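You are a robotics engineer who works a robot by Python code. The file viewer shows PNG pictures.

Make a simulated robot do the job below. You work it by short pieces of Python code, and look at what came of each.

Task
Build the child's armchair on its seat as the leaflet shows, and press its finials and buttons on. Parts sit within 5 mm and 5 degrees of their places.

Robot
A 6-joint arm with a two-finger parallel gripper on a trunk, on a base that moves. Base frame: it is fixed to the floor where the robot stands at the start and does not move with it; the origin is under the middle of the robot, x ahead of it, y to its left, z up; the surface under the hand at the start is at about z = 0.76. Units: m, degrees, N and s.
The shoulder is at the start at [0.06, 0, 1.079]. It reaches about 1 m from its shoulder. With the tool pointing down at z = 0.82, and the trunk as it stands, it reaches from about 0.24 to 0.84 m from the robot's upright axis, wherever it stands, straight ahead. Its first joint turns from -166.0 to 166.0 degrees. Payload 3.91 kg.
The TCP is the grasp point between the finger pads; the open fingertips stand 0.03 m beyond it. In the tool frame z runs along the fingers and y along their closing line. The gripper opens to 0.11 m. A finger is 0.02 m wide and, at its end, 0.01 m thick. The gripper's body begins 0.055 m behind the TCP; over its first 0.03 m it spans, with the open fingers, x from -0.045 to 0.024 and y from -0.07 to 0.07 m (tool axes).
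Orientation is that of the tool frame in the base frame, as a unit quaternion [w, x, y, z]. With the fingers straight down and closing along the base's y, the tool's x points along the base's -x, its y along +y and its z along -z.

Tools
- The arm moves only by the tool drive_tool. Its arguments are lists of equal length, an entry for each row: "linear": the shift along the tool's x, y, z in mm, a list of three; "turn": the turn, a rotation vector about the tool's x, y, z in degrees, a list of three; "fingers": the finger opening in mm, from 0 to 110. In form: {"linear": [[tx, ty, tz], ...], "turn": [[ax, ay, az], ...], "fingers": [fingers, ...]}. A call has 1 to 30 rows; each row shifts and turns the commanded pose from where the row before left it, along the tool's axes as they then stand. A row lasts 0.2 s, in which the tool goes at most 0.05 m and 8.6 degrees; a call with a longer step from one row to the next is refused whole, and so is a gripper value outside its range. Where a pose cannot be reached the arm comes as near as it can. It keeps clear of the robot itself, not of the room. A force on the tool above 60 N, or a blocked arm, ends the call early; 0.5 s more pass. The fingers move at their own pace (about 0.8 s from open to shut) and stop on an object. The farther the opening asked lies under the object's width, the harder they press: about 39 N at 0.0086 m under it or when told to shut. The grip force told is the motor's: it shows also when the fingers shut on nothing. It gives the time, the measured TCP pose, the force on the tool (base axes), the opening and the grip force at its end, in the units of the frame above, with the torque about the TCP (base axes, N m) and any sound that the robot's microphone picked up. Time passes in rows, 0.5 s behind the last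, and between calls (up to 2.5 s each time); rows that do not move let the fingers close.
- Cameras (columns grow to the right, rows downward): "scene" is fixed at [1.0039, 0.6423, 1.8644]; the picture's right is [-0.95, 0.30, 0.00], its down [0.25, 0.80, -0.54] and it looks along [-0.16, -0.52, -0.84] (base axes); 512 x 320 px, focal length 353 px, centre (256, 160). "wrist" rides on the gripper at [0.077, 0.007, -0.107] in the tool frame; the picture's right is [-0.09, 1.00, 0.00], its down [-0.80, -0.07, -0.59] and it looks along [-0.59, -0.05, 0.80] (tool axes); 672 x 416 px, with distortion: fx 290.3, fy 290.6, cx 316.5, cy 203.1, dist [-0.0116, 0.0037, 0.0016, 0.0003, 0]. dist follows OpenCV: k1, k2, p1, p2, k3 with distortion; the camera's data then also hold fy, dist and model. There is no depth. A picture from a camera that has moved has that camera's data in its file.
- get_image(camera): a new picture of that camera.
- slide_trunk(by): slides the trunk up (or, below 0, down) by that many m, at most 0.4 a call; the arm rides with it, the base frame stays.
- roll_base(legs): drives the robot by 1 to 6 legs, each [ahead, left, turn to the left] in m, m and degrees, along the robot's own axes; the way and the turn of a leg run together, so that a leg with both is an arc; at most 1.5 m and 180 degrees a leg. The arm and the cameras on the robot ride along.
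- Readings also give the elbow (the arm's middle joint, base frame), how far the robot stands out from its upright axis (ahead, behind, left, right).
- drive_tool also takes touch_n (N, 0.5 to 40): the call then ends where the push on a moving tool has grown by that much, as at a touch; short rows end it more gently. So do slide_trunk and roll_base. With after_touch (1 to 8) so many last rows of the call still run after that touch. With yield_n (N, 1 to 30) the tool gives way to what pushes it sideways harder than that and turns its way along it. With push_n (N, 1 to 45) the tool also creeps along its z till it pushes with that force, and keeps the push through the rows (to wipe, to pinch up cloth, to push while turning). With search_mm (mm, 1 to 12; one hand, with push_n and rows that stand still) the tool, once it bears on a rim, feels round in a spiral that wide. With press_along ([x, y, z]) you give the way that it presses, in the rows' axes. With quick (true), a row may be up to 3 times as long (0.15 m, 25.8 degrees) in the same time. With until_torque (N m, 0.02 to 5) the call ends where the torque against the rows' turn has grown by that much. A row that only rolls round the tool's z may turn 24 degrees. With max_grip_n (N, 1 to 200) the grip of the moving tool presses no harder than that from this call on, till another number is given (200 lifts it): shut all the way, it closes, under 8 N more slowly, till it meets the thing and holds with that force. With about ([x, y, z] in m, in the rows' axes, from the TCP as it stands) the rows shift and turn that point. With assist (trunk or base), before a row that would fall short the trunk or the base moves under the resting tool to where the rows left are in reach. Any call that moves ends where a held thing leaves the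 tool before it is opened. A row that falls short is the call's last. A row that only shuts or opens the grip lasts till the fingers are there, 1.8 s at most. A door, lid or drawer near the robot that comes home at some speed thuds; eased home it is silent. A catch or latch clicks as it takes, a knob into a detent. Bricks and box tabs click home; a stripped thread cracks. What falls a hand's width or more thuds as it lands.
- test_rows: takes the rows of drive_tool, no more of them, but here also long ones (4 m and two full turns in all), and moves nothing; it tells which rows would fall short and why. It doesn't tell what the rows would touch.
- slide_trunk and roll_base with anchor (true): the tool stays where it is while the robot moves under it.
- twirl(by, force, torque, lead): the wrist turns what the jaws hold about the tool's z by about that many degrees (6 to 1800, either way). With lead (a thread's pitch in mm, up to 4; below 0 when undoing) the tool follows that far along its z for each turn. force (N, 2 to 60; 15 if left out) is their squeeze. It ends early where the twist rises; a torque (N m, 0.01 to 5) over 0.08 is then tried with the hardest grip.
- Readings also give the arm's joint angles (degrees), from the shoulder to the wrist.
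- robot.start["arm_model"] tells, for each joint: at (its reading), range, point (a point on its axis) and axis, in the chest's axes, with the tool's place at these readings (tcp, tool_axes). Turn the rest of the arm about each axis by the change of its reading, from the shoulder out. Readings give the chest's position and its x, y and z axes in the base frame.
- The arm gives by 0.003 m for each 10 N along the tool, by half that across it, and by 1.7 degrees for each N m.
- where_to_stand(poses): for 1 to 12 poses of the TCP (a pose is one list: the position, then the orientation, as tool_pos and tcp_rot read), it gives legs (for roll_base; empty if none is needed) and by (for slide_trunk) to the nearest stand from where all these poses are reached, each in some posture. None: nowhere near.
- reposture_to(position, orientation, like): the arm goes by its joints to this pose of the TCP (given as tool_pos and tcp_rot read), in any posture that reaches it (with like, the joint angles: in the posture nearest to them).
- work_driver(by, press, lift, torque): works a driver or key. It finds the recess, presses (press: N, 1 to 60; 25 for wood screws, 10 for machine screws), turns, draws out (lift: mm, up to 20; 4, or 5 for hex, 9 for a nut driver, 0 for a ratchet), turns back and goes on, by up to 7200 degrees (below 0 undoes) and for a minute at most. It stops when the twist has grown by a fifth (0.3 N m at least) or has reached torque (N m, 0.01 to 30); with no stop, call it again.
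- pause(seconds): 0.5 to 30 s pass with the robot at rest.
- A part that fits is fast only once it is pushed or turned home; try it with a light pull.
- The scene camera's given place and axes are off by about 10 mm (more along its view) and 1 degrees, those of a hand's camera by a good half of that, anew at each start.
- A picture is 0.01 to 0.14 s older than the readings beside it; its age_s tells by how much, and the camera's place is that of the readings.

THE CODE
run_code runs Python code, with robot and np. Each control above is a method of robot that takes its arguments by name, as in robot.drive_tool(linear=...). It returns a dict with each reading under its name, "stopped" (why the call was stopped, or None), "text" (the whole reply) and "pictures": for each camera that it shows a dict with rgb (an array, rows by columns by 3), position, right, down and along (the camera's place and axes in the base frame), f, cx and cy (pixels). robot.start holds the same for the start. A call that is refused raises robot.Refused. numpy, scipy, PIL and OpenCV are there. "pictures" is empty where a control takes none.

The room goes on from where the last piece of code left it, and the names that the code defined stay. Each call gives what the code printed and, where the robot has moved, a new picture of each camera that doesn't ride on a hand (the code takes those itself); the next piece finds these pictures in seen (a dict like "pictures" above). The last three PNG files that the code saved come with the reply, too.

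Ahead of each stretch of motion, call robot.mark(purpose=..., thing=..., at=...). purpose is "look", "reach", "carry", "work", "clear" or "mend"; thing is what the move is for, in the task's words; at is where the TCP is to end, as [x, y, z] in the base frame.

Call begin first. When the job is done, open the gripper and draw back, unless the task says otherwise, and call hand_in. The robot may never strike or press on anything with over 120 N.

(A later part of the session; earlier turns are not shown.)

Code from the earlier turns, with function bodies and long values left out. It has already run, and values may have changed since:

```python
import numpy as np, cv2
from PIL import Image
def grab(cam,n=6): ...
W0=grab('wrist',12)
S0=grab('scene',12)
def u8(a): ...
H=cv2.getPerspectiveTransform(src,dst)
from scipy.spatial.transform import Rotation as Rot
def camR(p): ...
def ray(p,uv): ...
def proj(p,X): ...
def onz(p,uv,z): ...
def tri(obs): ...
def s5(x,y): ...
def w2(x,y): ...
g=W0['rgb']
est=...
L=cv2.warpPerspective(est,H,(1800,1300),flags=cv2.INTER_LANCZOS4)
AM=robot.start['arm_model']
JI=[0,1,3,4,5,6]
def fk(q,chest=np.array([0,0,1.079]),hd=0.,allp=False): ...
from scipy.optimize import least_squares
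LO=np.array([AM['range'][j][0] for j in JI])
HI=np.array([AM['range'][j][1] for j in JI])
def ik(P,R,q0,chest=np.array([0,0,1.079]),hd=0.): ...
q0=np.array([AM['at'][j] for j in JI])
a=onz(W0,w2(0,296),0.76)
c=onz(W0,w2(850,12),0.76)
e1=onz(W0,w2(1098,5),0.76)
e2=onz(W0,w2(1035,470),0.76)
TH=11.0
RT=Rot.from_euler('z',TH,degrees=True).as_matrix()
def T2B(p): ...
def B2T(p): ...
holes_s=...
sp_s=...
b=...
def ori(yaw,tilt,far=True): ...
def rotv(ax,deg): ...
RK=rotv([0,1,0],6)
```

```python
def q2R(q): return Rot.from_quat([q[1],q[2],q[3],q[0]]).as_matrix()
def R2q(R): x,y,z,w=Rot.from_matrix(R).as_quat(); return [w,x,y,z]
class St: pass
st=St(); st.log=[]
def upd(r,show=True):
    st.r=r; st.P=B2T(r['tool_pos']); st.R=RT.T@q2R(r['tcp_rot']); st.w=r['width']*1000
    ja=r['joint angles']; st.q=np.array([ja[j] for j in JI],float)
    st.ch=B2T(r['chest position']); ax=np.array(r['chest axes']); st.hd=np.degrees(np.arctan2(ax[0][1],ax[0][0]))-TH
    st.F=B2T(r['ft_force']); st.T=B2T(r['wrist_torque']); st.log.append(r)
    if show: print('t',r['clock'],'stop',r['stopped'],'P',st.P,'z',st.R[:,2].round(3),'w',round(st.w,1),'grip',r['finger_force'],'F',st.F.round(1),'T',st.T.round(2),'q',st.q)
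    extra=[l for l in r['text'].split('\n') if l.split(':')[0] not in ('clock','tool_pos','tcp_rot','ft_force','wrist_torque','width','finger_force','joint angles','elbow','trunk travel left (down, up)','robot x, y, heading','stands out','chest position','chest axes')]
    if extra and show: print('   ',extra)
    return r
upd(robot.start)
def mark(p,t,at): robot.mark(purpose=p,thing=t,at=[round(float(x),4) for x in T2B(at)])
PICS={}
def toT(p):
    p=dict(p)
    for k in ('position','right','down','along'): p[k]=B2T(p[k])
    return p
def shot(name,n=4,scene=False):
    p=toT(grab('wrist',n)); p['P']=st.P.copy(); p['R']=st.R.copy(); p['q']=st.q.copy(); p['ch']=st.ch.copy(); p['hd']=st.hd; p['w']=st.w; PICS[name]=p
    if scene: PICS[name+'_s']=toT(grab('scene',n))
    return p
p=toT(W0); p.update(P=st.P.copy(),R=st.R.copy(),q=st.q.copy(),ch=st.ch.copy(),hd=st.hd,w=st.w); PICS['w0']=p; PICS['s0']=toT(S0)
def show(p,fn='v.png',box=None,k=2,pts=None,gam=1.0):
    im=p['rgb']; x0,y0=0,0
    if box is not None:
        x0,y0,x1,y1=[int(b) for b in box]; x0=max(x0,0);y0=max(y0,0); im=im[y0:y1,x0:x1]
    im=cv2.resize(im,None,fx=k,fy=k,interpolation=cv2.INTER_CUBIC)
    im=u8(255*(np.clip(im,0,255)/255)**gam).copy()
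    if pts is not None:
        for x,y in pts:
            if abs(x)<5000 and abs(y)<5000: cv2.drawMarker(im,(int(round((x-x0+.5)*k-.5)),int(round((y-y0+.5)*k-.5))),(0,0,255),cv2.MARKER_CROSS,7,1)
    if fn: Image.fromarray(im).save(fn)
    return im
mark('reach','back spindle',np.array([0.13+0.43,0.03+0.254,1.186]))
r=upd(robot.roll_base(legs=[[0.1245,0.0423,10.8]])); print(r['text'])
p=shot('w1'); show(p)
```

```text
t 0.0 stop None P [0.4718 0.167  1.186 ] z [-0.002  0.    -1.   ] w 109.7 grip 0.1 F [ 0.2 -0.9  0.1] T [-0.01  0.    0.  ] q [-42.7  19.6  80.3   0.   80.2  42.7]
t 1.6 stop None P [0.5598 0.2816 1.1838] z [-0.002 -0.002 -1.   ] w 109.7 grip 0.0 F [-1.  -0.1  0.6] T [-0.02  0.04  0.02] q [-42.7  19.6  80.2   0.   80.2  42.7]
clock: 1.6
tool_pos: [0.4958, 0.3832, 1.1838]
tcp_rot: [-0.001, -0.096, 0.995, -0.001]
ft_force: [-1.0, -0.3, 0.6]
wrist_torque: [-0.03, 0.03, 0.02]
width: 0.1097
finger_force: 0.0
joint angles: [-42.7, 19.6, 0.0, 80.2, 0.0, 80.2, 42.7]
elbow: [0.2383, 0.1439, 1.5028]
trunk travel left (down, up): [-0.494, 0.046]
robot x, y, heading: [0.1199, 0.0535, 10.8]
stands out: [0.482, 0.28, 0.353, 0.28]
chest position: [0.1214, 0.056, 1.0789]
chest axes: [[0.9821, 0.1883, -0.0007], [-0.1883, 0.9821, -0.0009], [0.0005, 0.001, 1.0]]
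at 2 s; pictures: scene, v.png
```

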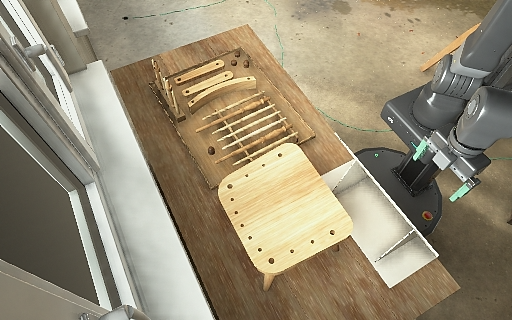

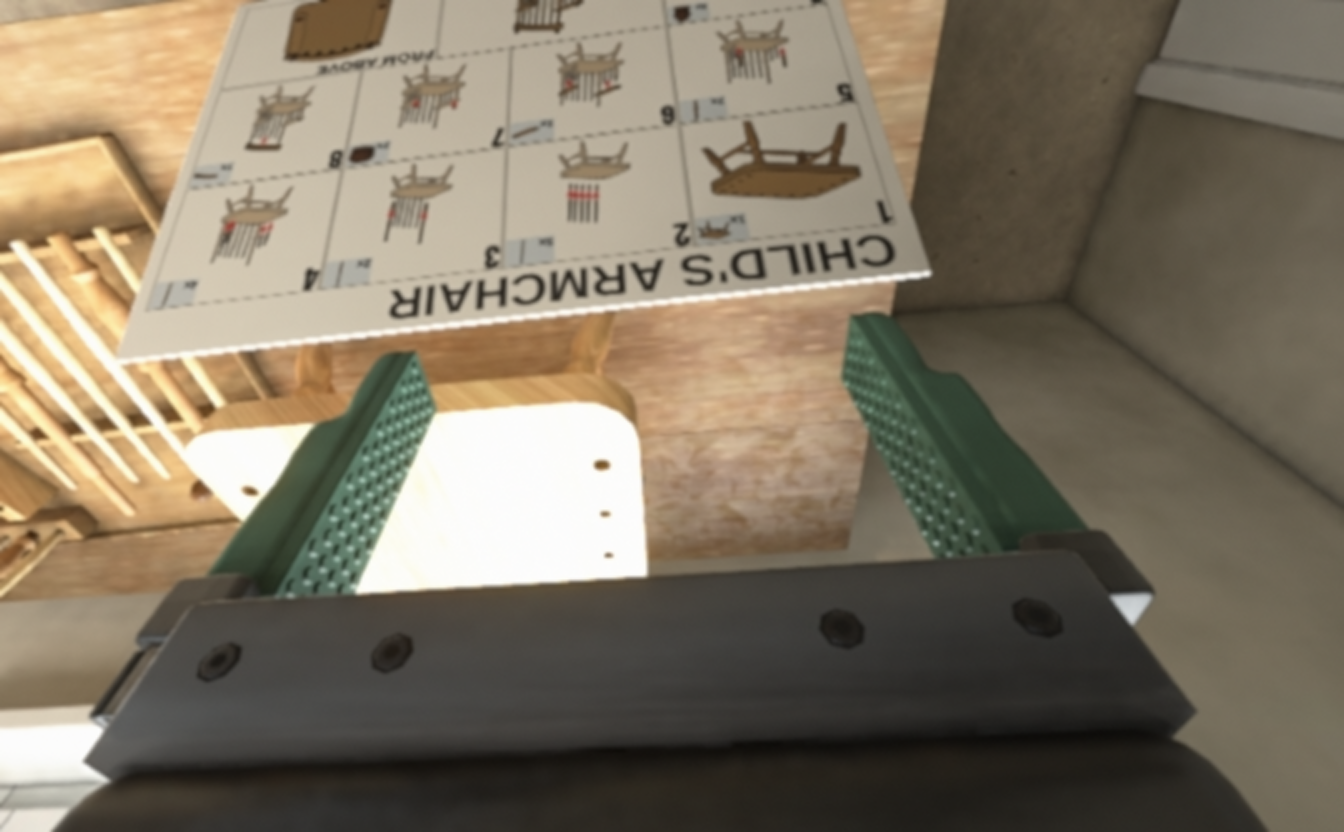

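```python
from scipy.interpolate import PchipInterpolator
def ang(A,B): return np.degrees(np.linalg.norm(Rot.from_matrix(A.T@B).as_rotvec()))
def densify(wps,blend=0.35):
    # polyline of poses with rounded corners (moving average over a dense resampling)
    Ps=[];Qs=[];seg=[]
    for (p0,r0),(p1,r1) in zip(wps[:-1],wps[1:]):
        c=max(np.linalg.norm(p1-p0)/0.045,ang(r0,r1)/7.8,1e-3); seg.append(c)
    def lerp(a,b,t):
        rv=Rot.from_matrix(a[1].T@b[1]).as_rotvec(); return (a[0]+(b[0]-a[0])*t, a[1]@Rot.from_rotvec(rv*t).as_matrix())
    out=[wps[0]]; cur=wps[0]
    for i in range(1,len(wps)):
        if i<len(wps)-1:
            d=min(blend*seg[i-1],blend*seg[i],2.5)
            A=lerp(wps[i],wps[i-1],d/seg[i-1]); B=lerp(wps[i],wps[i+1],d/seg[i])
            out+=[lerp(cur,A,t) for t in np.linspace(0,1,41)[1:]]
            out+=[lerp(lerp(A,wps[i],t),lerp(wps[i],B,t),t) for t in np.linspace(0,1,21)[1:]]; cur=B
        else: out+=[lerp(cur,wps[i],t) for t in np.linspace(0,1,41)[1:]]
    return out,lerp
def plan(wps,v=0.042,w=7.5,start=None,blend=0.35,ease=True):
    s0=start if start is not None else (st.cP,st.cR)
    wps=[s0]+[(np.array(p,float),r) for p,r in wps]
    d,lerp=densify(wps,blend)
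    c=np.r_[0,np.cumsum([max(np.linalg.norm(b[0]-a[0])/v,ang(a[1],b[1])/w,1e-9) for a,b in zip(d[:-1],d[1:])])]
    L=c[-1]
    if ease:
        n=max(int(np.ceil(L+2*(0.65+0.3))),3); sp=np.ones(n)
        for i,f in enumerate((0.35,0.7)): sp[i]=min(sp[i],f); sp[-1-i]=min(sp[-1-i],f)
    else: n=max(int(np.ceil(L)),1); sp=np.ones(n)
    s=np.cumsum(sp)/sp.sum()*L
    out=[]
    for x in s:
        i=min(max(np.searchsorted(c,x),1),len(c)-1); out.append(lerp(d[i-1],d[i],np.clip((x-c[i-1])/(c[i]-c[i-1]),0,1)))
    return out
def rows(poses,start=None):
    P,R=start if start is not None else (st.cP,st.cR); lin=[];tu=[]
    for p,r in poses:
        lin.append([float(x) for x in (R.T@(p-P)*1000).round(3)]); tu.append([float(x) for x in np.degrees(Rot.from_matrix(R.T@r).as_rotvec()).round(4)]); P,R=p,r
    return lin,tu
def track(poses,q=None,ch=None,hd=None,verbose=True):
    q=st.q.copy() if q is None else np.array(q,float); ch=st.ch if ch is None else ch; hd=st.hd if hd is None else hd
    qs=[q];es=[]
    for p,r in poses:
        q,e=ik(p,r,q,ch,hd); qs.append(q); es.append(e)
    qs=np.array(qs)
    if verbose: print('rows',len(poses),'ikerr',round(max(es),1),'maxstep',np.abs(np.diff(qs,axis=0)).max(0).round(0),'min',qs.min(0).round(0),'max',qs.max(0).round(0),'end',qs[-1].round(0))
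    return qs,max(es)
def drive(poses,fing=None,show=True,**kw):
    n=len(poses)
    if fing is None: fing=st.cw
    f=[float(fing)]*n if np.isscalar(fing) else [float(x) for x in fing]
    for i in range(0,n,30):
        lin,tu=rows(poses[i:i+30])
        r=upd(robot.drive_tool(linear=lin,turn=tu,fingers=f[i:i+30],**kw),show)
        st.cw=f[i:i+30][-1]
        if r['stopped'] or 'push_n' in kw or 'yield_n' in kw:
            st.cP,st.cR=st.P.copy(),st.R.copy()
            if r['stopped']: break
        else:
            st.cP,st.cR=poses[i:i+30][-1]
            if show: print('    off cmd mm',((st.P-st.cP)*1000).round(1),'deg',np.degrees(Rot.from_matrix(st.R@st.cR.T).as_rotvec()).round(2))
    return r
st.cP=np.array([0.5600,0.2825,1.185]); st.cR=st.R.copy(); st.cw=110
Pa=np.array([0.80,0.17,1.12])
pl=plan([(Pa,ori(95,0))]); track(pl)
lin,tu=rows(pl); print(robot.test_rows(linear=lin,turn=tu,fingers=[110]*len(pl))['text'])
mark('look','seat',Pa)
drive(pl); p=shot('w2'); show(p)
```

```text
rows 14 ikerr 0.0 maxstep [2. 2. 3. 0. 1. 6.] min [-43.  20.  51.  -0.  79.  43.] max [-19.  45.  80.   0.  83. 104.] end [-19.  45.  51.  -0.  83. 104.]
every row is in reach
t 5.5 stop None P [0.7997 0.1677 1.1222] z [ 0.003 -0.003 -1.   ] w 109.7 grip 0.1 F [-0.7  0.2 -0.4] T [ 0.   -0.03  0.01] q [-18.9  44.9  51.9  -0.2  83.1 104. ]
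    ["joints allow a turn about the tool's z of: [60.0, -270.0]"]
    off cmd mm [-0.3 -2.3  2.2] deg [-0.17 -0.15 -0.15]
at 6 s; pictures: scene, v.png
```

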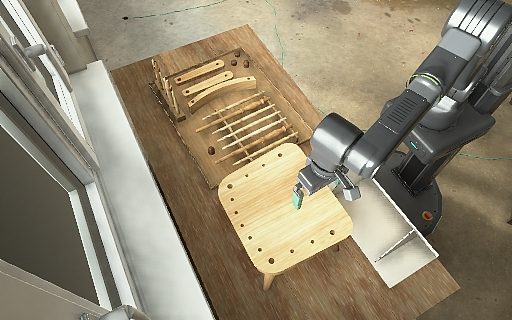

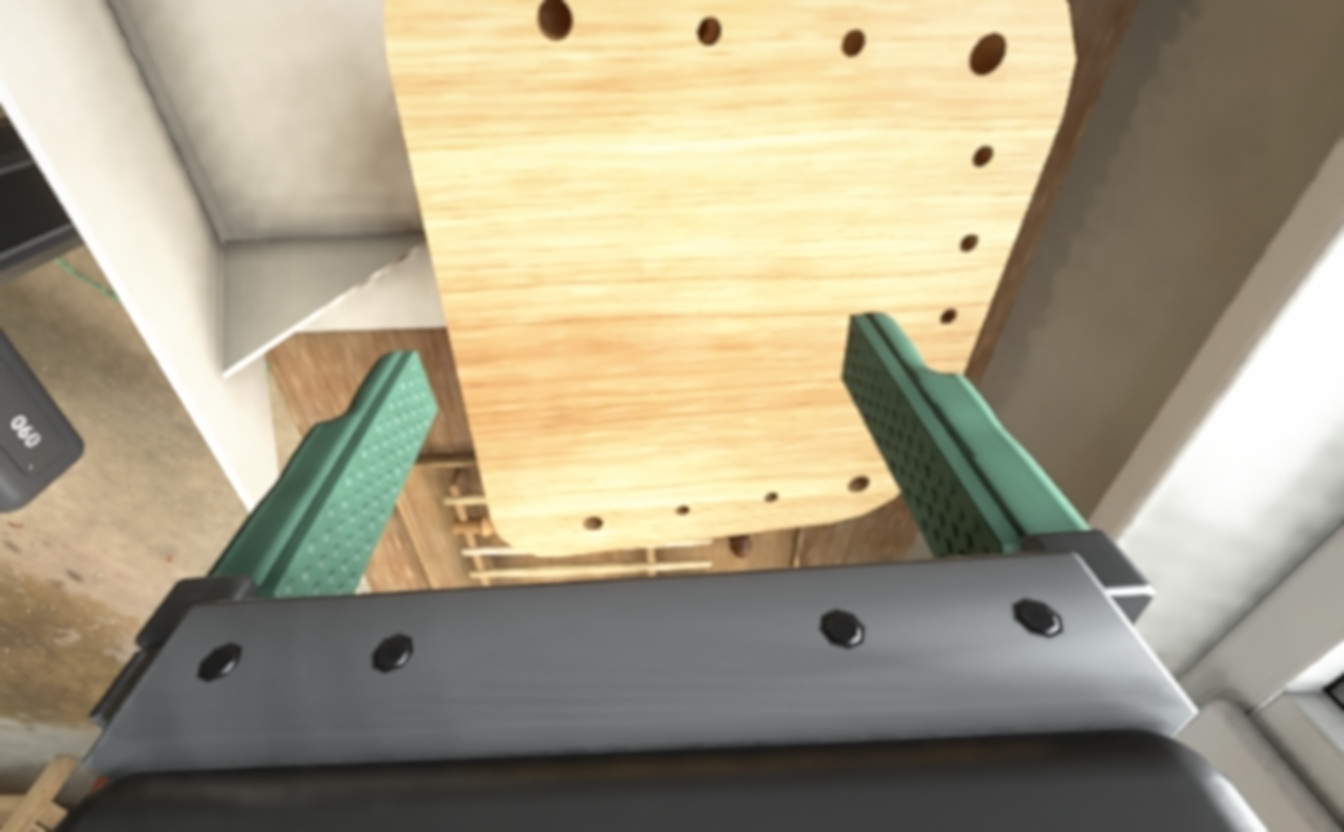

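```python
for k in ('w0','w1','w2'):
    p=PICS[k]; Rc=camR(p)
    print(k,'cam in tool',(p['R'].T@(p['position']-p['P'])).round(4), np.degrees(Rot.from_matrix(p['R'].T@Rc).as_rotvec()).round(2))
    P,R=fk(p['q'],p['ch'],p['hd']); print('   fk-read',((P-p['P'])*1000).round(1),np.degrees(Rot.from_matrix(R@p['R'].T).as_rotvec()).round(2))
for i in range(3):
    q=robot.get_image(camera='wrist')['pictures']['wrist']; print(q['position'],q['along'])
p=PICS['w2']
show(p,'v.png',(255,0,520,50),6,gam=0.6)
def blob(p,uv,r=12,dark=True):
    x,y=int(round(uv[0])),int(round(uv[1])); im=p['rgb']
    x0,y0=max(x-r,0),max(y-r,0); sub=im[y0:y+r+1,x0:x+r+1]
    k=6; g=cv2.resize(sub[...,1].astype(np.float32),None,fx=k,fy=k,interpolation=cv2.INTER_CUBIC)
    bg=np.percentile(g,70); lo=np.percentile(g[g<(bg+g.min())/2],50); m=(g<(bg+lo)/2).astype(np.uint8)
    n,lab,stt,cen=cv2.connectedComponentsWithStats(m)
    c0=np.array([(uv[0]-x0+.5)*k-.5,(uv[1]-y0+.5)*k-.5])
    c=[i for i in range(1,n) if stt[i,4]>k*k*1.5]
    i=min(c,key=lambda i:np.linalg.norm(cen[i]-c0))
    cs=max(cv2.findContours((lab==i).astype(np.uint8),cv2.RETR_EXTERNAL,cv2.CHAIN_APPROX_NONE)[0],key=len)[:,0,:]
    M=cv2.moments(cs); cc=np.array([M['m10'],M['m01']])/M['m00']
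    return (cc+.5)/k-.5+[x0,y0],(cs+.5)/k-.5+[x0,y0]
OBS={}
def addobs(k,d,conv=w2,r=12):
    for n,v in d.items():
        c,cs=blob(PICS[k],conv(*v) if conv else v,r); OBS[(k,n)]=c
addobs('s0',holes_s,s5,5)
addobs('w0',{'stL':(821,513),'aL1':(819,554),'stR':(503,575)},r=6)
addobs('w1',{'stL':(602,465),'aL1':(605,514),'aL2':(609,555),'stR':(250,491)},r=7)
addobs('w2',{'stL':(555,19),'aL1':(709,31),'aL2':(853,42),'pL':(987,54),'b5':(983,155),'b4':(968,242),'b3':(948,316),'pR':(858,484),'aR2':(771,497),'aR1':(683,510),'stR':(593,523)},r=13)
for n in ('stL','aL1','aL2','stR'):
    print(n,tri([(PICS[k],OBS[(k,n)]) for k in ('w0','w1','w2') if (k,n) in OBS]))
for (k,n),c in OBS.items():
    if k=='w2': print(n,onz(PICS[k],c,0.955))
```

```text
w0 cam in tool [ 0.0797  0.0066 -0.105 ] [-27.63 -30.23  91.46]
   fk-read [-1.7 -1.8 -0.7] [-0.04 -0.07  0.  ]
w1 cam in tool [ 0.0788  0.0092 -0.1062] [-27.59 -30.24  91.69]
   fk-read [0.1 1.1 2. ] [ 0.15 -0.16 -0.17]
w2 cam in tool [ 0.078   0.0059 -0.1049] [-27.42 -30.18  91.55]
   fk-read [-1.6 -1.8  0.1] [ 0.06 -0.04 -0.07]
[0.737  0.3941 1.2269] [ 0.1113 -0.585  -0.8034]
[0.737  0.3941 1.2269] [ 0.1113 -0.585  -0.8034]
[0.737  0.3941 1.2269] [ 0.1113 -0.585  -0.8034]
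stL (array([0.7695, 0.2374, 0.9664]), [0.0006, 0.0025, 0.0028])
aL1 (array([0.8281, 0.2326, 0.9606]), [0.0004, 0.0024, 0.0026])
aL2 (array([0.8868, 0.2281, 0.9549]), [0.0026, 0.0026])
stR (array([ 0.7715, -0.0385,  0.9672]), [0.001, 0.0019, 0.0012])
stL [0.7679 0.234  0.955 ]
aL1 [0.8285 0.2296 0.955 ]
aL2 [0.8865 0.2255 0.955 ]
pL [0.9417 0.2216 0.955 ]
b5 [0.9533 0.1825 0.955 ]
b4 [0.9604 0.1428 0.955 ]
b3 [0.963  0.1032 0.955 ]
pR [ 0.9433 -0.0177  0.955 ]
aR2 [ 0.8882 -0.0298  0.955 ]
aR1 [ 0.8303 -0.0415  0.955 ]
stR [ 0.7698 -0.0537  0.955 ]
at 6 s; pictures: v.png
```

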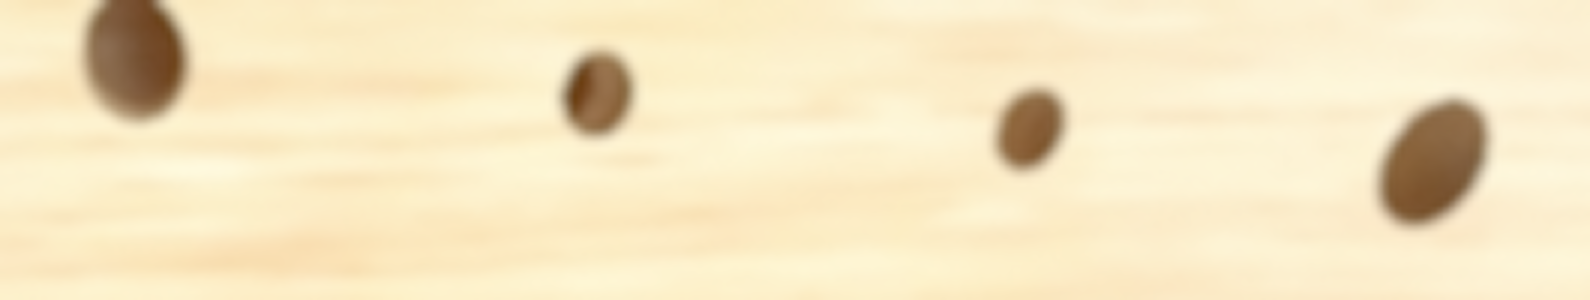

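```python
Pb=np.array([0.985,0.10,1.025])
pl=plan([(np.array([0.90,0.14,1.09]),ori(55,15)),(Pb,ori(25,40))]); track(pl)
mark('look','seat',Pb)
drive(pl); p=shot('w3',8); show(p)
```

```text
rows 13 ikerr 0.0 maxstep [2. 2. 2. 2. 7. 5.] min [-19.  45.  40.  -0.  38. 104.] max [ -7.  59.  52.  19.  83. 150.] end [ -7.  59.  46.  19.  38. 150.]
t 8.7 stop None P [0.9835 0.0975 1.0261] z [ 0.583  0.268 -0.767] w 109.7 grip 0.0 F [ 0.3 -0.7 -0.2] T [ 0.03  0.   -0.02] q [ -6.5  58.5  46.4  19.1  38.  150.6]
    ["joints allow a turn about the tool's z of: [20.0, -320.0]"]
    off cmd mm [-1.5 -2.5  1.1] deg [ 0.05  0.09 -0.41]
at 9 s; pictures: scene, v.png
```

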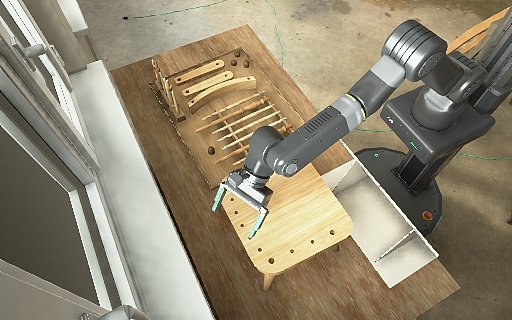

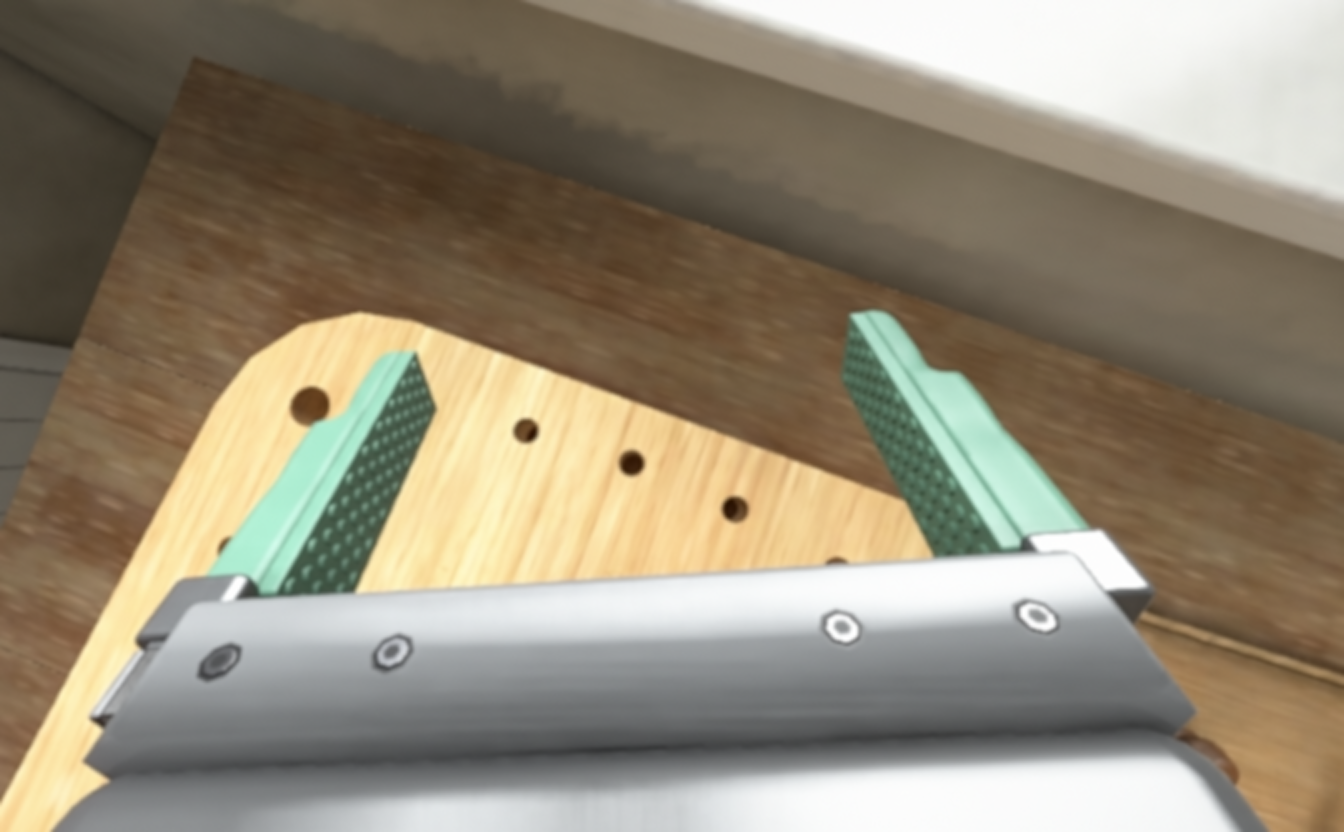

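```python
addobs('w3',{'b4':(526,431),'b3':(631,463),'b2':(735,509)},r=12)
NOMT=np.array([0.077,0.007,-0.107])
NOMR=Rot.from_rotvec(np.radians([-27.55,-30.22,91.57])).as_matrix()
def toolpose(p):
    # fused tool pose: reading, camera reading, joint model
    Rc=camR(p)@NOMR.T; U,_,V=np.linalg.svd(Rc); Rc=U@V
    Pf,Rf=fk(p['q'],p['ch'],p['hd'])
    R=Rot.from_matrix([p['R'],Rc,Rf]).mean([1,1,.5]).as_matrix()
    P=(p['P']+(p['position']-R@NOMT)+0.5*Pf)/2.5
    return P,R
CAL=dict(he=np.zeros(6),sc=np.zeros(6),dv={})
def camof(k,he=None,sc=None,dv=None):
    p=PICS[k]; q=dict(p)
    if 'dist' in p:
        he=CAL['he'] if he is None else he
        dv=CAL['dv'].get(k,np.zeros(6)) if dv is None else dv
        if 'tp' not in p: p['tp']=toolpose(p)
        P,R=p['tp']; P=P+dv[:3]; R=Rot.from_rotvec(dv[3:]).as_matrix()@R
        Rc=R@Rot.from_rotvec(he[3:]).as_matrix()@NOMR; q['position']=P+R@(NOMT+he[:3]); q['TP']=P;q['TR']=R
    else:
        sc=CAL['sc'] if sc is None else sc
        Rc=Rot.from_rotvec(sc[3:]).as_matrix()@camR(p); q['position']=p['position']+sc[:3]
    q['right'],q['down'],q['along']=Rc.T
    return q
def toolcam(he=None):
    he=CAL['he'] if he is None else he
    q={k:W0[k] for k in ('f','fy','cx','cy','dist')}; Rc=Rot.from_rotvec(he[3:]).as_matrix()@NOMR
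    q['position']=NOMT+he[:3]; q['right'],q['down'],q['along']=Rc.T; return q
PTS={}
def bundle(obs,verbose=True):
    names=sorted({n for k,n in obs}); names=[n for n in names if n in holes_s or sum((k,n) in obs for k in PICS)>1]
    views=sorted({k for k,n in obs if 'dist' in PICS[k]})
    X0=[]
    for n in names:
        if n in PTS: X0.append(PTS[n])
        elif n in holes_s: X0.append(onz(camof('s0'),obs[('s0',n)],0.958))
        else: X0.append(tri([(camof(k),obs[(k,n)]) for k in PICS if (k,n) in obs])[0])
    x0=np.r_[CAL['he'],CAL['sc'],np.zeros(6*len(views)),np.ravel(X0),0.958]
    def f(x,det=False):
        he,sc=x[:6],x[6:12]; dv=x[12:12+6*len(views)].reshape(-1,6); X=x[12+6*len(views):-1].reshape(-1,3)
        res=[he[:3]/0.004,he[3:]/0.009,sc[:3]/0.012,sc[3:]/0.017,(dv[:,:3]/0.0008).ravel(),(dv[:,3:]/0.0015).ravel()]
        res.append(np.array([(X[i,2]-x[-1])/0.0002 for i,n in enumerate(names) if n in holes_s]))
        D={}
        for k in sorted({k for k,n in obs}):
            c=camof(k,he,sc,dv[views.index(k)] if k in views else None)
            ids=[i for i,n in enumerate(names) if (k,n) in obs]
            if not ids: continue
            e=proj(c,X[ids])-np.array([obs[(k,names[i])] for i in ids]); D[k]=e
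            res.append((e/np.array([0.25 if names[i] in holes_s else 0.7 for i in ids])[:,None]).ravel())
        return D if det else np.concatenate(res)
    s=least_squares(f,x0,x_scale=0.001,loss='soft_l1',f_scale=2); x=s.x
    CAL['he']=x[:6];CAL['sc']=x[6:12]
    for i,k in enumerate(views): CAL['dv'][k]=x[12+6*i:18+6*i]
    for i,n in enumerate(names): PTS[n]=x[12+6*len(views):-1].reshape(-1,3)[i]
    if verbose:
        cov=np.linalg.inv(s.jac.T@s.jac); sd=np.sqrt(np.diag(cov))
        print('he',x[:3]*1000,np.degrees(x[3:6]),'sd',sd[:3]*1000,np.degrees(sd[3:6])); print('sc',x[6:9]*1000,np.degrees(x[9:12]),'z',x[-1],sd[-1])
        for k,e in f(x,True).items(): print(k,'rms',np.sqrt((e**2).mean()).round(2),'max',np.abs(e).max().round(2), (CAL['dv'][k][:3]*1000).round(1) if k in views else '')
bundle(OBS)
for n in holes_s: print(n,PTS[n])
tc=toolcam(); fp=np.array([[x,y,0.03] for x in (.01,-.01) for y in (-.05485,.05485)]+[[x,y,0.0] for x in (.01,-.01) for y in (-.05485,.05485)])
show(PICS['w3'],'v.png',(140,130,540,300),4,pts=proj(tc,fp))
def ortho(c,cen,half,res=0.0002,e1=(0,-1,0),e2=(-1,0,0)):
    hx,hy=(half,half) if np.isscalar(half) else half
    a=np.arange(-hx,hx,res);b=np.arange(-hy,hy,res); A,B=np.meshgrid(a,b)
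    X=np.array(cen)+A[...,None]*np.array(e1)+B[...,None]*np.array(e2)
    uv=proj(c,X.reshape(-1,3)).reshape(A.shape+(2,)).astype(np.float32)
    return cv2.remap(c['rgb'],uv[...,0],uv[...,1],cv2.INTER_CUBIC)
ims=[ortho(camof(k),PTS[n],0.01,0.00005) for k,n in (('w3','b4'),('w3','b3'),('w3','b2'),('w2','aL1'))]
Image.fromarray(u8(np.hstack(ims)*1.8)).save('h.png'); print(camof('w3')['position'],camof('w2')['position'])
```

```text
he [5.218  0.56   1.7489] [-1.3383 -0.3995  1.5806] sd [1.9251 2.2414 2.7405] [0.1752 0.2916 0.3282]
sc [-18.9507  22.6388 -35.8071] [-1.566  -1.647  -0.5566] z 0.9563772742751356 0.003938734161831996
s0 rms 0.53 max 1.28 
w0 rms 0.66 max 1.48 [-1.4  0.2 -1.3]
w1 rms 0.8 max 1.8 [ 0.5 -0.2  3.3]
w2 rms 0.22 max 0.53 [ 1.5 -1.  -1.8]
w3 rms 0.12 max 0.25 [-0.4  0.8  1. ]
stR [ 0.7708 -0.0467  0.9564]
aR1 [ 0.8311 -0.0388  0.9564]
aR2 [ 0.8895 -0.0309  0.9564]
pR [ 0.9463 -0.0224  0.9563]
b1 [0.9595 0.0174 0.9564]
b2 [0.9664 0.06   0.9564]
b3 [0.9698 0.0991 0.9563]
b4 [0.9684 0.1387 0.9561]
b5 [0.9619 0.1794 0.9563]
pL [0.9511 0.219  0.9563]
aL2 [0.895  0.2248 0.9563]
aL1 [0.8371 0.2306 0.9563]
stL [0.7781 0.2369 0.9571]
[0.9823 0.09   1.161 ] [0.8004 0.2494 1.2248]
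at 9 s; pictures: v.png, h.png
```

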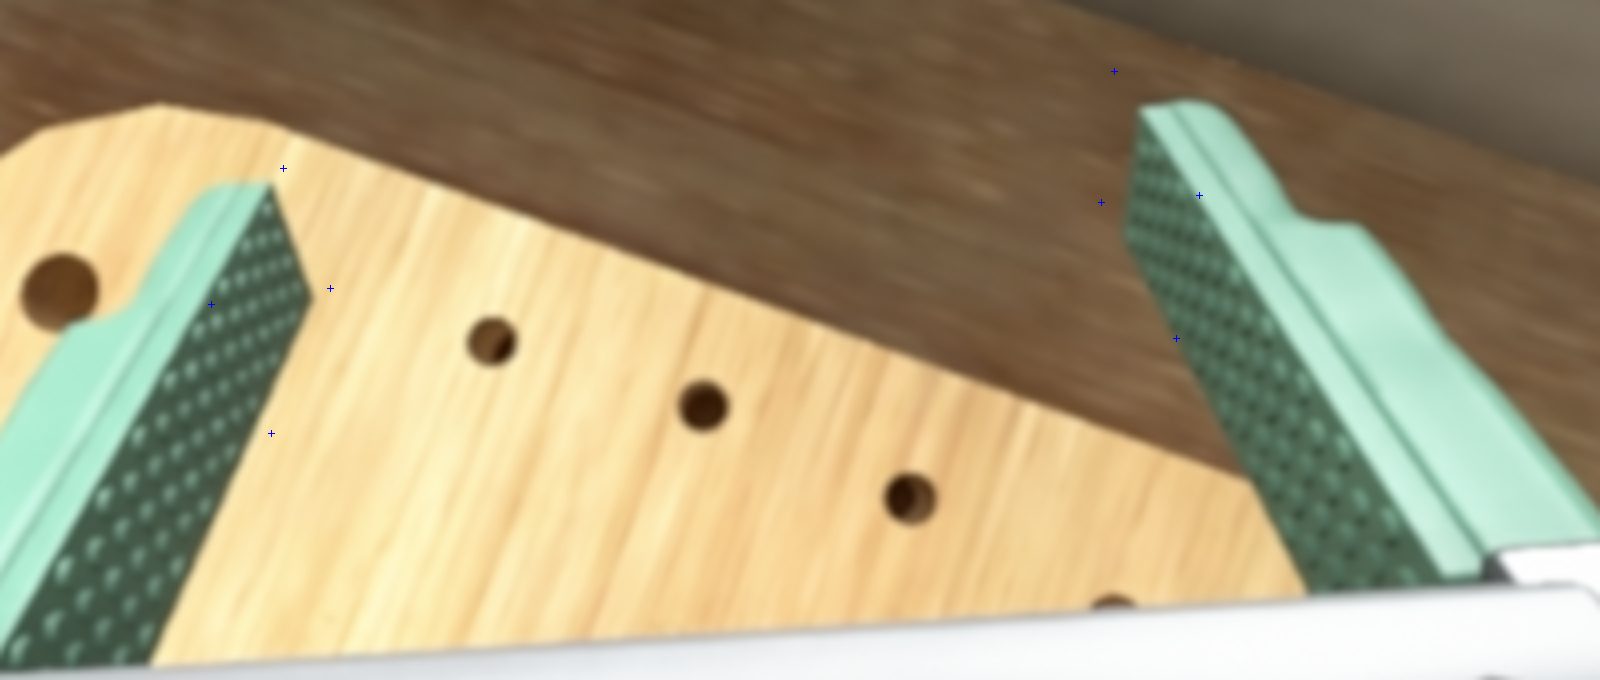

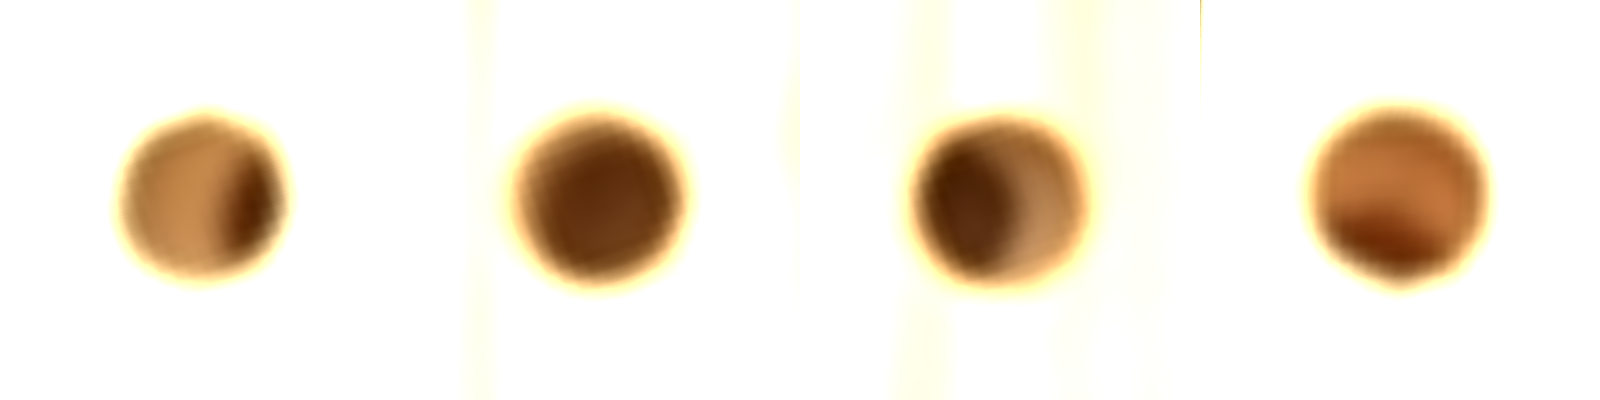

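```python
FING={(0.01,-1):w2(416,351),(-0.01,-1):w2(437.5,408.5),(0.01,1):w2(850,314),(-0.01,1):w2(842.5,379)}
def bundle(obs,verbose=True,fing=True):
    names=sorted({n for k,n in obs}); names=[n for n in names if n in holes_s or sum((k,n) in obs for k in PICS)>1]
    views=sorted({k for k,n in obs if 'dist' in PICS[k]})
    X0=[]
    for n in names:
        if n in PTS: X0.append(PTS[n])
        else: X0.append(tri([(camof(k),obs[(k,n)]) for k in PICS if (k,n) in obs])[0])
    nv=len(views)
    x0=np.r_[CAL['he'],CAL['sc'],np.zeros(6*nv),np.ravel(X0),0.958,0,0,0.028,0.01,0.0549]
    def f(x,det=False):
        he,sc=x[:6],x[6:12]; dv=x[12:12+6*nv].reshape(-1,6); X=x[12+6*nv:-6].reshape(-1,3); z0,a,b,zt,hw,hy=x[-6:]
        res=[he[:3]/0.004,he[3:]/0.009,sc[:3]/0.012,sc[3:]/0.017,(dv[:,:3]/0.0008).ravel(),(dv[:,3:]/0.0015).ravel()]
        res.append(np.array([(X[i,2]-z0-a*(X[i,0]-0.87)-b*(X[i,1]-0.1))/0.0001 for i,n in enumerate(names) if n in holes_s]))
        res.append([(zt-0.03)/0.002,(hw-0.01)/0.001,(hy-0.0549)/0.0005])
        D={}
        if fing:
            e=proj(toolcam(he),np.array([[np.sign(a_)*hw,b_*hy,zt] for a_,b_ in FING]))-np.array(list(FING.values())); D['fing']=e; res.append(e.ravel()/0.6)
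        for k in sorted({k for k,n in obs}):
            c=camof(k,he,sc,dv[views.index(k)] if k in views else None)
            ids=[i for i,n in enumerate(names) if (k,n) in obs]
            if not ids: continue
            e=proj(c,X[ids])-np.array([obs[(k,names[i])] for i in ids]); D[k]=e
            res.append((e/np.array([0.2 if names[i] in holes_s else 0.6 for i in ids])[:,None]).ravel())
        return D if det else np.concatenate(res)
    s=least_squares(f,x0,x_scale=0.001,loss='soft_l1',f_scale=2); x=s.x
    CAL['he']=x[:6];CAL['sc']=x[6:12]; CAL['plane']=x[-6:-3]
    for i,k in enumerate(views): CAL['dv'][k]=x[12+6*i:18+6*i]
    for i,n in enumerate(names): PTS[n]=x[12+6*nv:-6].reshape(-1,3)[i]
    if verbose:
        cov=np.linalg.inv(s.jac.T@s.jac); sd=np.sqrt(np.diag(cov))
        print('he',x[:3]*1000,np.degrees(x[3:6]),'sd',sd[:3]*1000,np.degrees(sd[3:6])); print('sc',x[6:9]*1000,np.degrees(x[9:12]),'z',x[-6],sd[-6],'slope',np.degrees(np.arctan(x[-5:-3])),np.degrees(sd[-5:-3]),'finger',x[-3:])
        for k,e in f(x,True).items(): print(k,'rms',np.sqrt((e**2).mean()).round(2),'max',np.abs(e).max().round(2), (CAL['dv'][k][:3]*1000).round(1) if k in views else '')
bundle(OBS,fing=False); bundle(OBS)
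for n in holes_s: print(n,PTS[n])
```

```text
he [4.7682 0.3744 2.552 ] [ 0.0174 -0.0526  0.1073] sd [1.3531 1.6801 2.3183] [0.1762 0.1518 0.2373]
sc [ 2.4253 -2.2764  0.9949] [ 1.1106 -0.2498  0.295 ] z 0.9521865930408251 0.0030518598114641074 slope [-5.8711 -0.178 ] [0.2776 0.1808] finger [0.03   0.01   0.0549]
s0 rms 0.06 max 0.21 
w0 rms 0.06 max 0.09 [ 0.3  0.1 -0.3]
w1 rms 0.05 max 0.09 [-0.3 -0.1  0.2]
w2 rms 0.02 max 0.05 [-0.2  0.   0.1]
w3 rms 0.03 max 0.05 [ 0.2 -0.1 -0. ]
he [4.455  0.9301 5.204 ] [-0.0238 -0.0539  0.1662] sd [0.8039 0.4687 1.6882] [0.1452 0.1417 0.1205]
sc [ 2.8454 -2.4513  0.1966] [ 1.1467 -0.3329  0.252 ] z 0.9491781511093564 0.002165913648133832 slope [-5.8398 -0.1342] [0.2536 0.1651] finger [0.0273 0.0095 0.0553]
fing rms 0.31 max 0.51 
s0 rms 0.06 max 0.2 
w0 rms 0.05 max 0.08 [ 0.3  0.  -0.3]
w1 rms 0.04 max 0.09 [-0.2 -0.2  0.3]
w2 rms 0.03 max 0.07 [0.  0.5 0.1]
w3 rms 0.03 max 0.05 [-0.1 -0.4 -0.1]
stR [ 0.7711 -0.0413  0.9596]
aR1 [ 0.8306 -0.0362  0.9535]
aR2 [ 0.8901 -0.031   0.9474]
pR [ 0.9494 -0.0249  0.9413]
b1 [0.9616 0.0159 0.94  ]
b2 [0.9694 0.0577 0.9391]
b3 [0.9717 0.0993 0.9388]
b4 [0.9689 0.1411 0.939 ]
b5 [0.9612 0.1828 0.9397]
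pL [0.9486 0.2237 0.9408]
aL2 [0.8892 0.2285 0.9469]
aL1 [0.8296 0.2332 0.953 ]
stL [0.7701 0.2381 0.9591]
at 9 s; pictures: none, as the robot has not moved
```

```python
def seatframe():
    z0,a,b=CAL['plane']; n=np.array([-a,-b,1]);n/=np.linalg.norm(n)
    ey=(PTS['stL']+PTS['pL']-PTS['stR']-PTS['pR']); ey-=n*(n@ey); ey/=np.linalg.norm(ey)
    return np.c_[np.cross(ey,n),ey,n]
SF=seatframe(); NS=SF[:,2]; print(SF)
for n in holes_s: print(n,(SF.T@(PTS[n]-PTS['b3'])*1000).round(1))
def onplane(c,uv,p0,n):
    o,d=ray(c,uv); return o+d*((p0-o)@n)/(d@n)
for k,n in (('w3','b4'),('w3','b3'),('w2','aL1'),('w2','aL2'),('w2','pL'),('w2','stR'),('w2','pR')):
    c,cs=blob(PICS[k],OBS[(k,n)],16); X=np.array([onplane(camof(k),u,PTS[n],NS) for u in cs[::4]]); print(n,'dia',2000*np.linalg.norm(X-X.mean(0),axis=1).mean())
ims=[ortho(camof(k),[0.78,-0.30,0.81],(0.2,0.24),0.0006) for k in ('s0','w1')]
Image.fromarray(u8(np.hstack(ims))).save('h.png')
show(PICS['w1'],'v.png',(0,80,150,300),6)
show(PICS['s0'],'s1.png',(185,80,305,175),12)
```

```text
[[ 0.9948 -0.0035  0.1017]
 [ 0.0033  1.      0.0023]
 [-0.1018 -0.002   0.9948]]
stR [-202.1 -140.     0. ]
aR1 [-142.3 -135.1    0. ]
aR2 [ -82.5 -130.1    0. ]
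pR [ -22.9 -124.2    0. ]
b1 [-10.5 -83.5   0. ]
b2 [ -2.5 -41.7   0. ]
b3 [0. 0. 0.]
b4 [-2.7 41.7  0. ]
b5 [-10.3  83.5   0. ]
pL [-22.8 124.4   0. ]
aL2 [-82.5 129.4   0. ]
aL1 [-142.4  134.3    0. ]
stL [-202.1  139.4    0. ]
b4 dia 9.365550489418693
b3 dia 9.166310043330299
aL1 dia 9.384661809980106
aL2 dia 9.283104781860844
pL dia 15.096200750685032
stR dia 13.417650699468176
pR dia 14.117948712166022
at 9 s; pictures: h.png, v.png, s1.png
```

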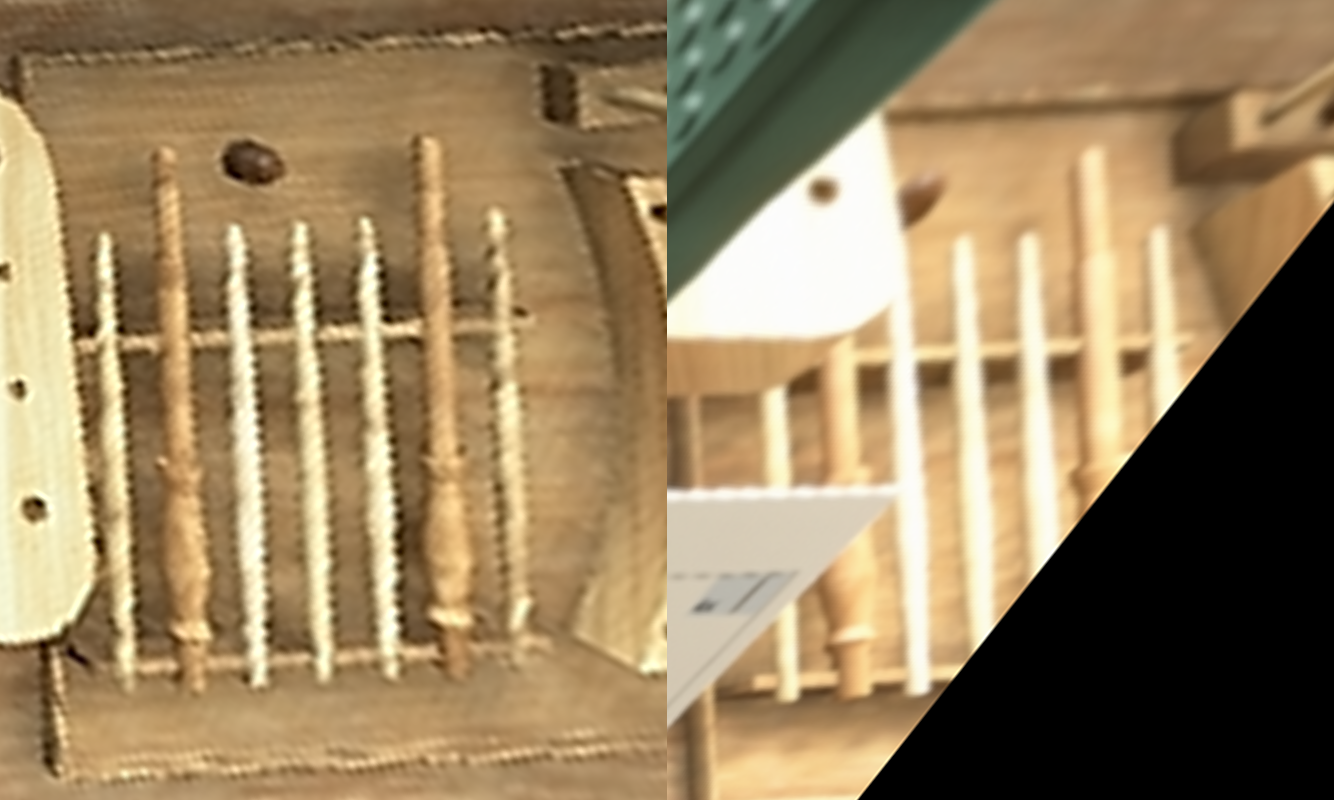

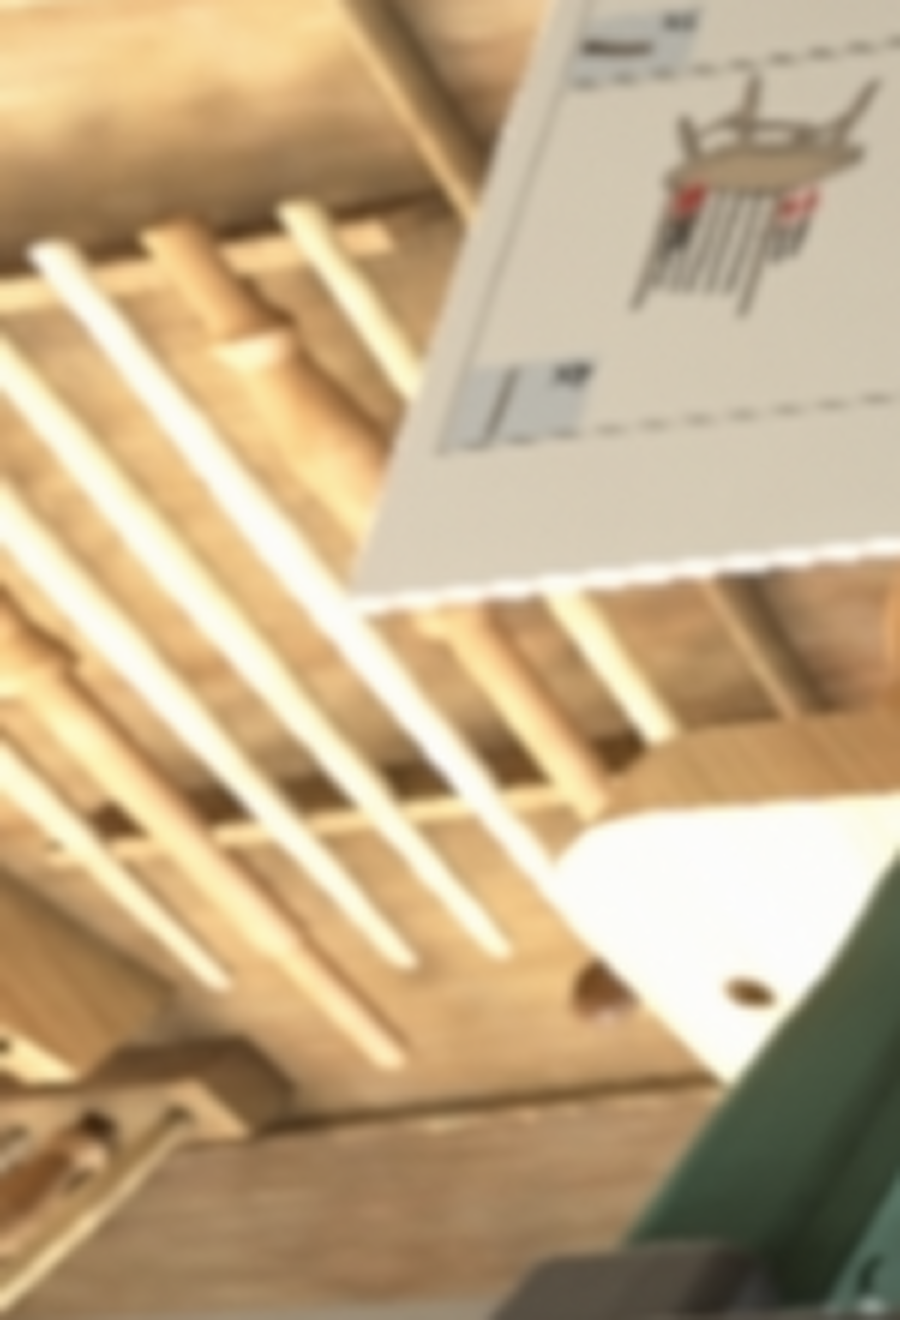

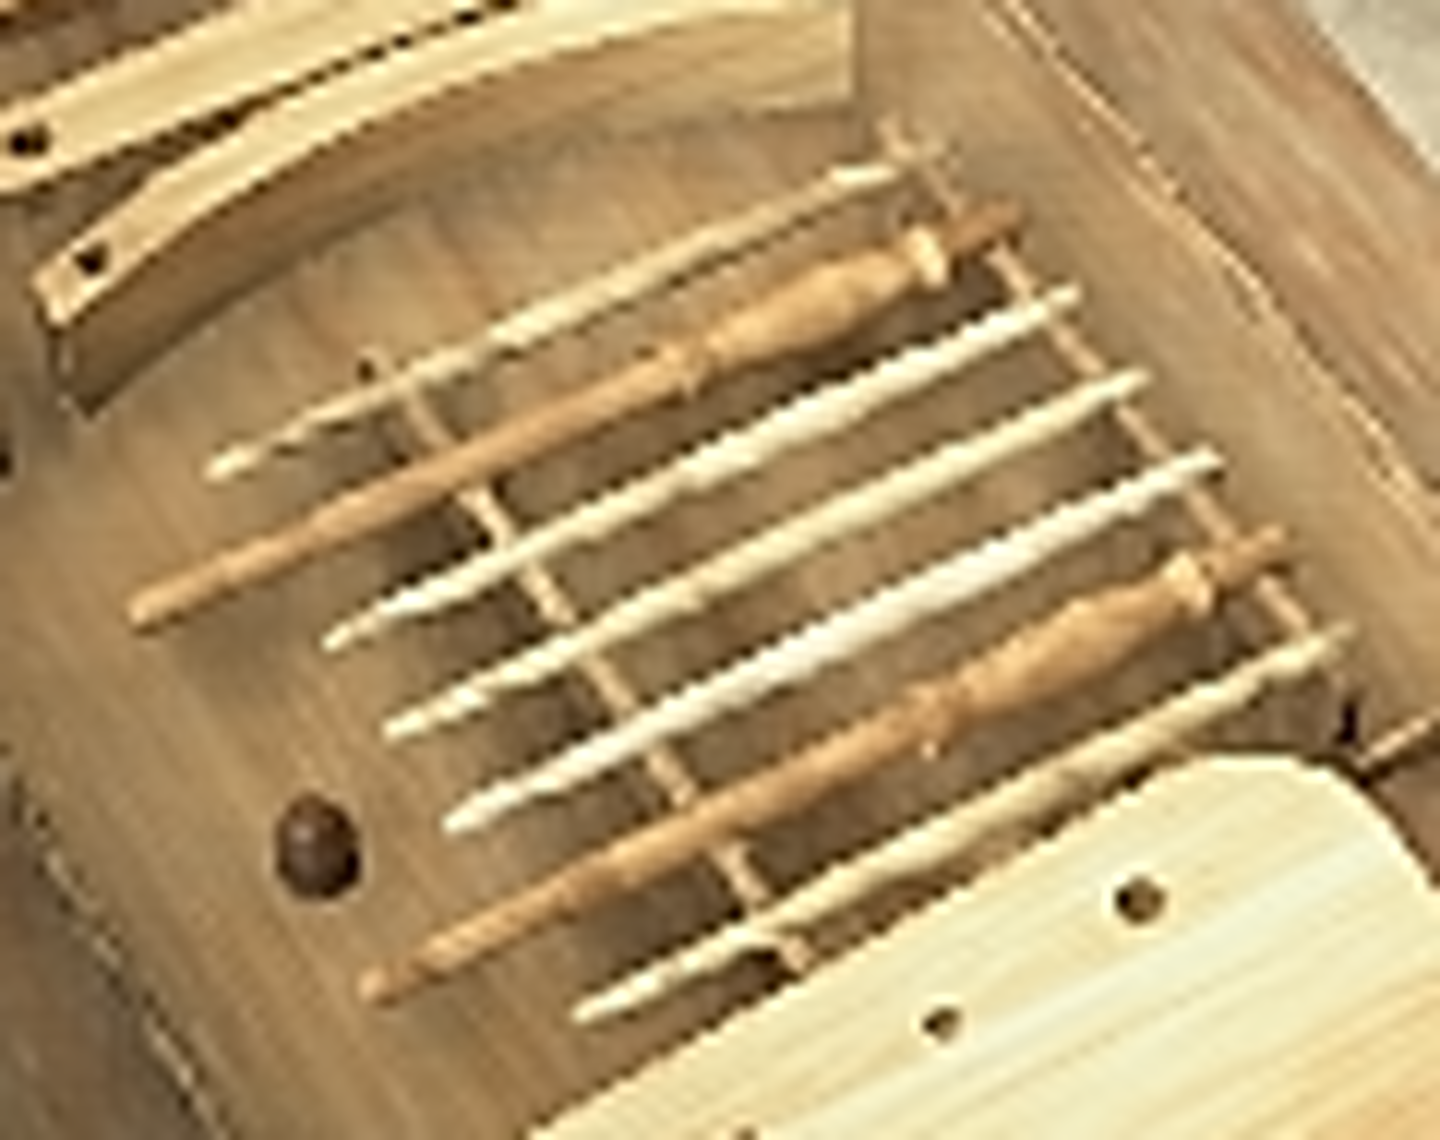

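```python
def zc(box,k): return lambda x,y:((x+.5)/k-.5+box[0],(y+.5)/k-.5+box[1])
cs_=zc((185,80),12); cw_=zc((0,80),6)
for n,a,b in (('t7',(208,470),(226,985)),('tP2',(130,615),(397,1062)),('t5',(322,645),(410,965)),('t4',(385,735),(506,952)),('b3',(1222,455),(48,248)),('bP1',(1285,540),(167,226)),('b1',(1352,630),(298,208))):
    print(n,tri([(camof('s0'),cs_(*a)),(camof('w1'),cw_(*b))]))
# re-anchor the commanded pose estimate
for k in ('w2','w3'): print(k,camof(k)['TP'])
Pc=np.array([0.86,-0.27,0.99])
pl=plan([(np.array([0.93,-0.08,1.045]),ori(12,20)),(Pc,ori(3,0))]); track(pl)
mark('reach','back spindle',Pc)
drive(pl); p=shot('w4',6); show(p)
```

```text
t7 (array([ 0.8913, -0.4069,  0.7997]), [0.0004, 0.0004])
tP2 (array([ 0.9363, -0.3631,  0.8022]), [0.0001, 0.0001])
t5 (array([ 0.8875, -0.3269,  0.8003]), [0.0008, 0.0008])
t4 (array([ 0.8846, -0.2863,  0.8002]), [0.0004, 0.0004])
b3 (array([ 0.6057, -0.2555,  0.8063]), [0.0006, 0.0006])
bP1 (array([ 0.6039, -0.2191,  0.8037]), [0.0001, 0.0001])
b1 (array([ 0.603 , -0.18  ,  0.8022]), [0.0002, 0.0002])
w2 [0.7989 0.1682 1.1215]
w3 [0.9837 0.0977 1.0263]
rows 12 ikerr 0.0 maxstep [3. 2. 3. 3. 5. 3.] min [ -6.  57.  29.  -0.  38. 151.] max [ 19.  68.  46.  19.  83. 160.] end [ 19.  68.  29.  -0.  83. 158.]
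t 12.1 stop None P [ 0.8588 -0.2715  0.9888] z [ 0.004 -0.002 -1.   ] w 109.7 grip 0.1 F [ 0.2 -0.5 -0.1] T [-0.01  0.02 -0.03] q [ 19.   67.3  30.   -0.1  82.4 158.2]
    ["joints allow a turn about the tool's z of: [10.0, -330.0]"]
    off cmd mm [-1.2 -1.5 -1.2] deg [-0.13 -0.22 -0.33]
at 12 s; pictures: scene, v.png
```

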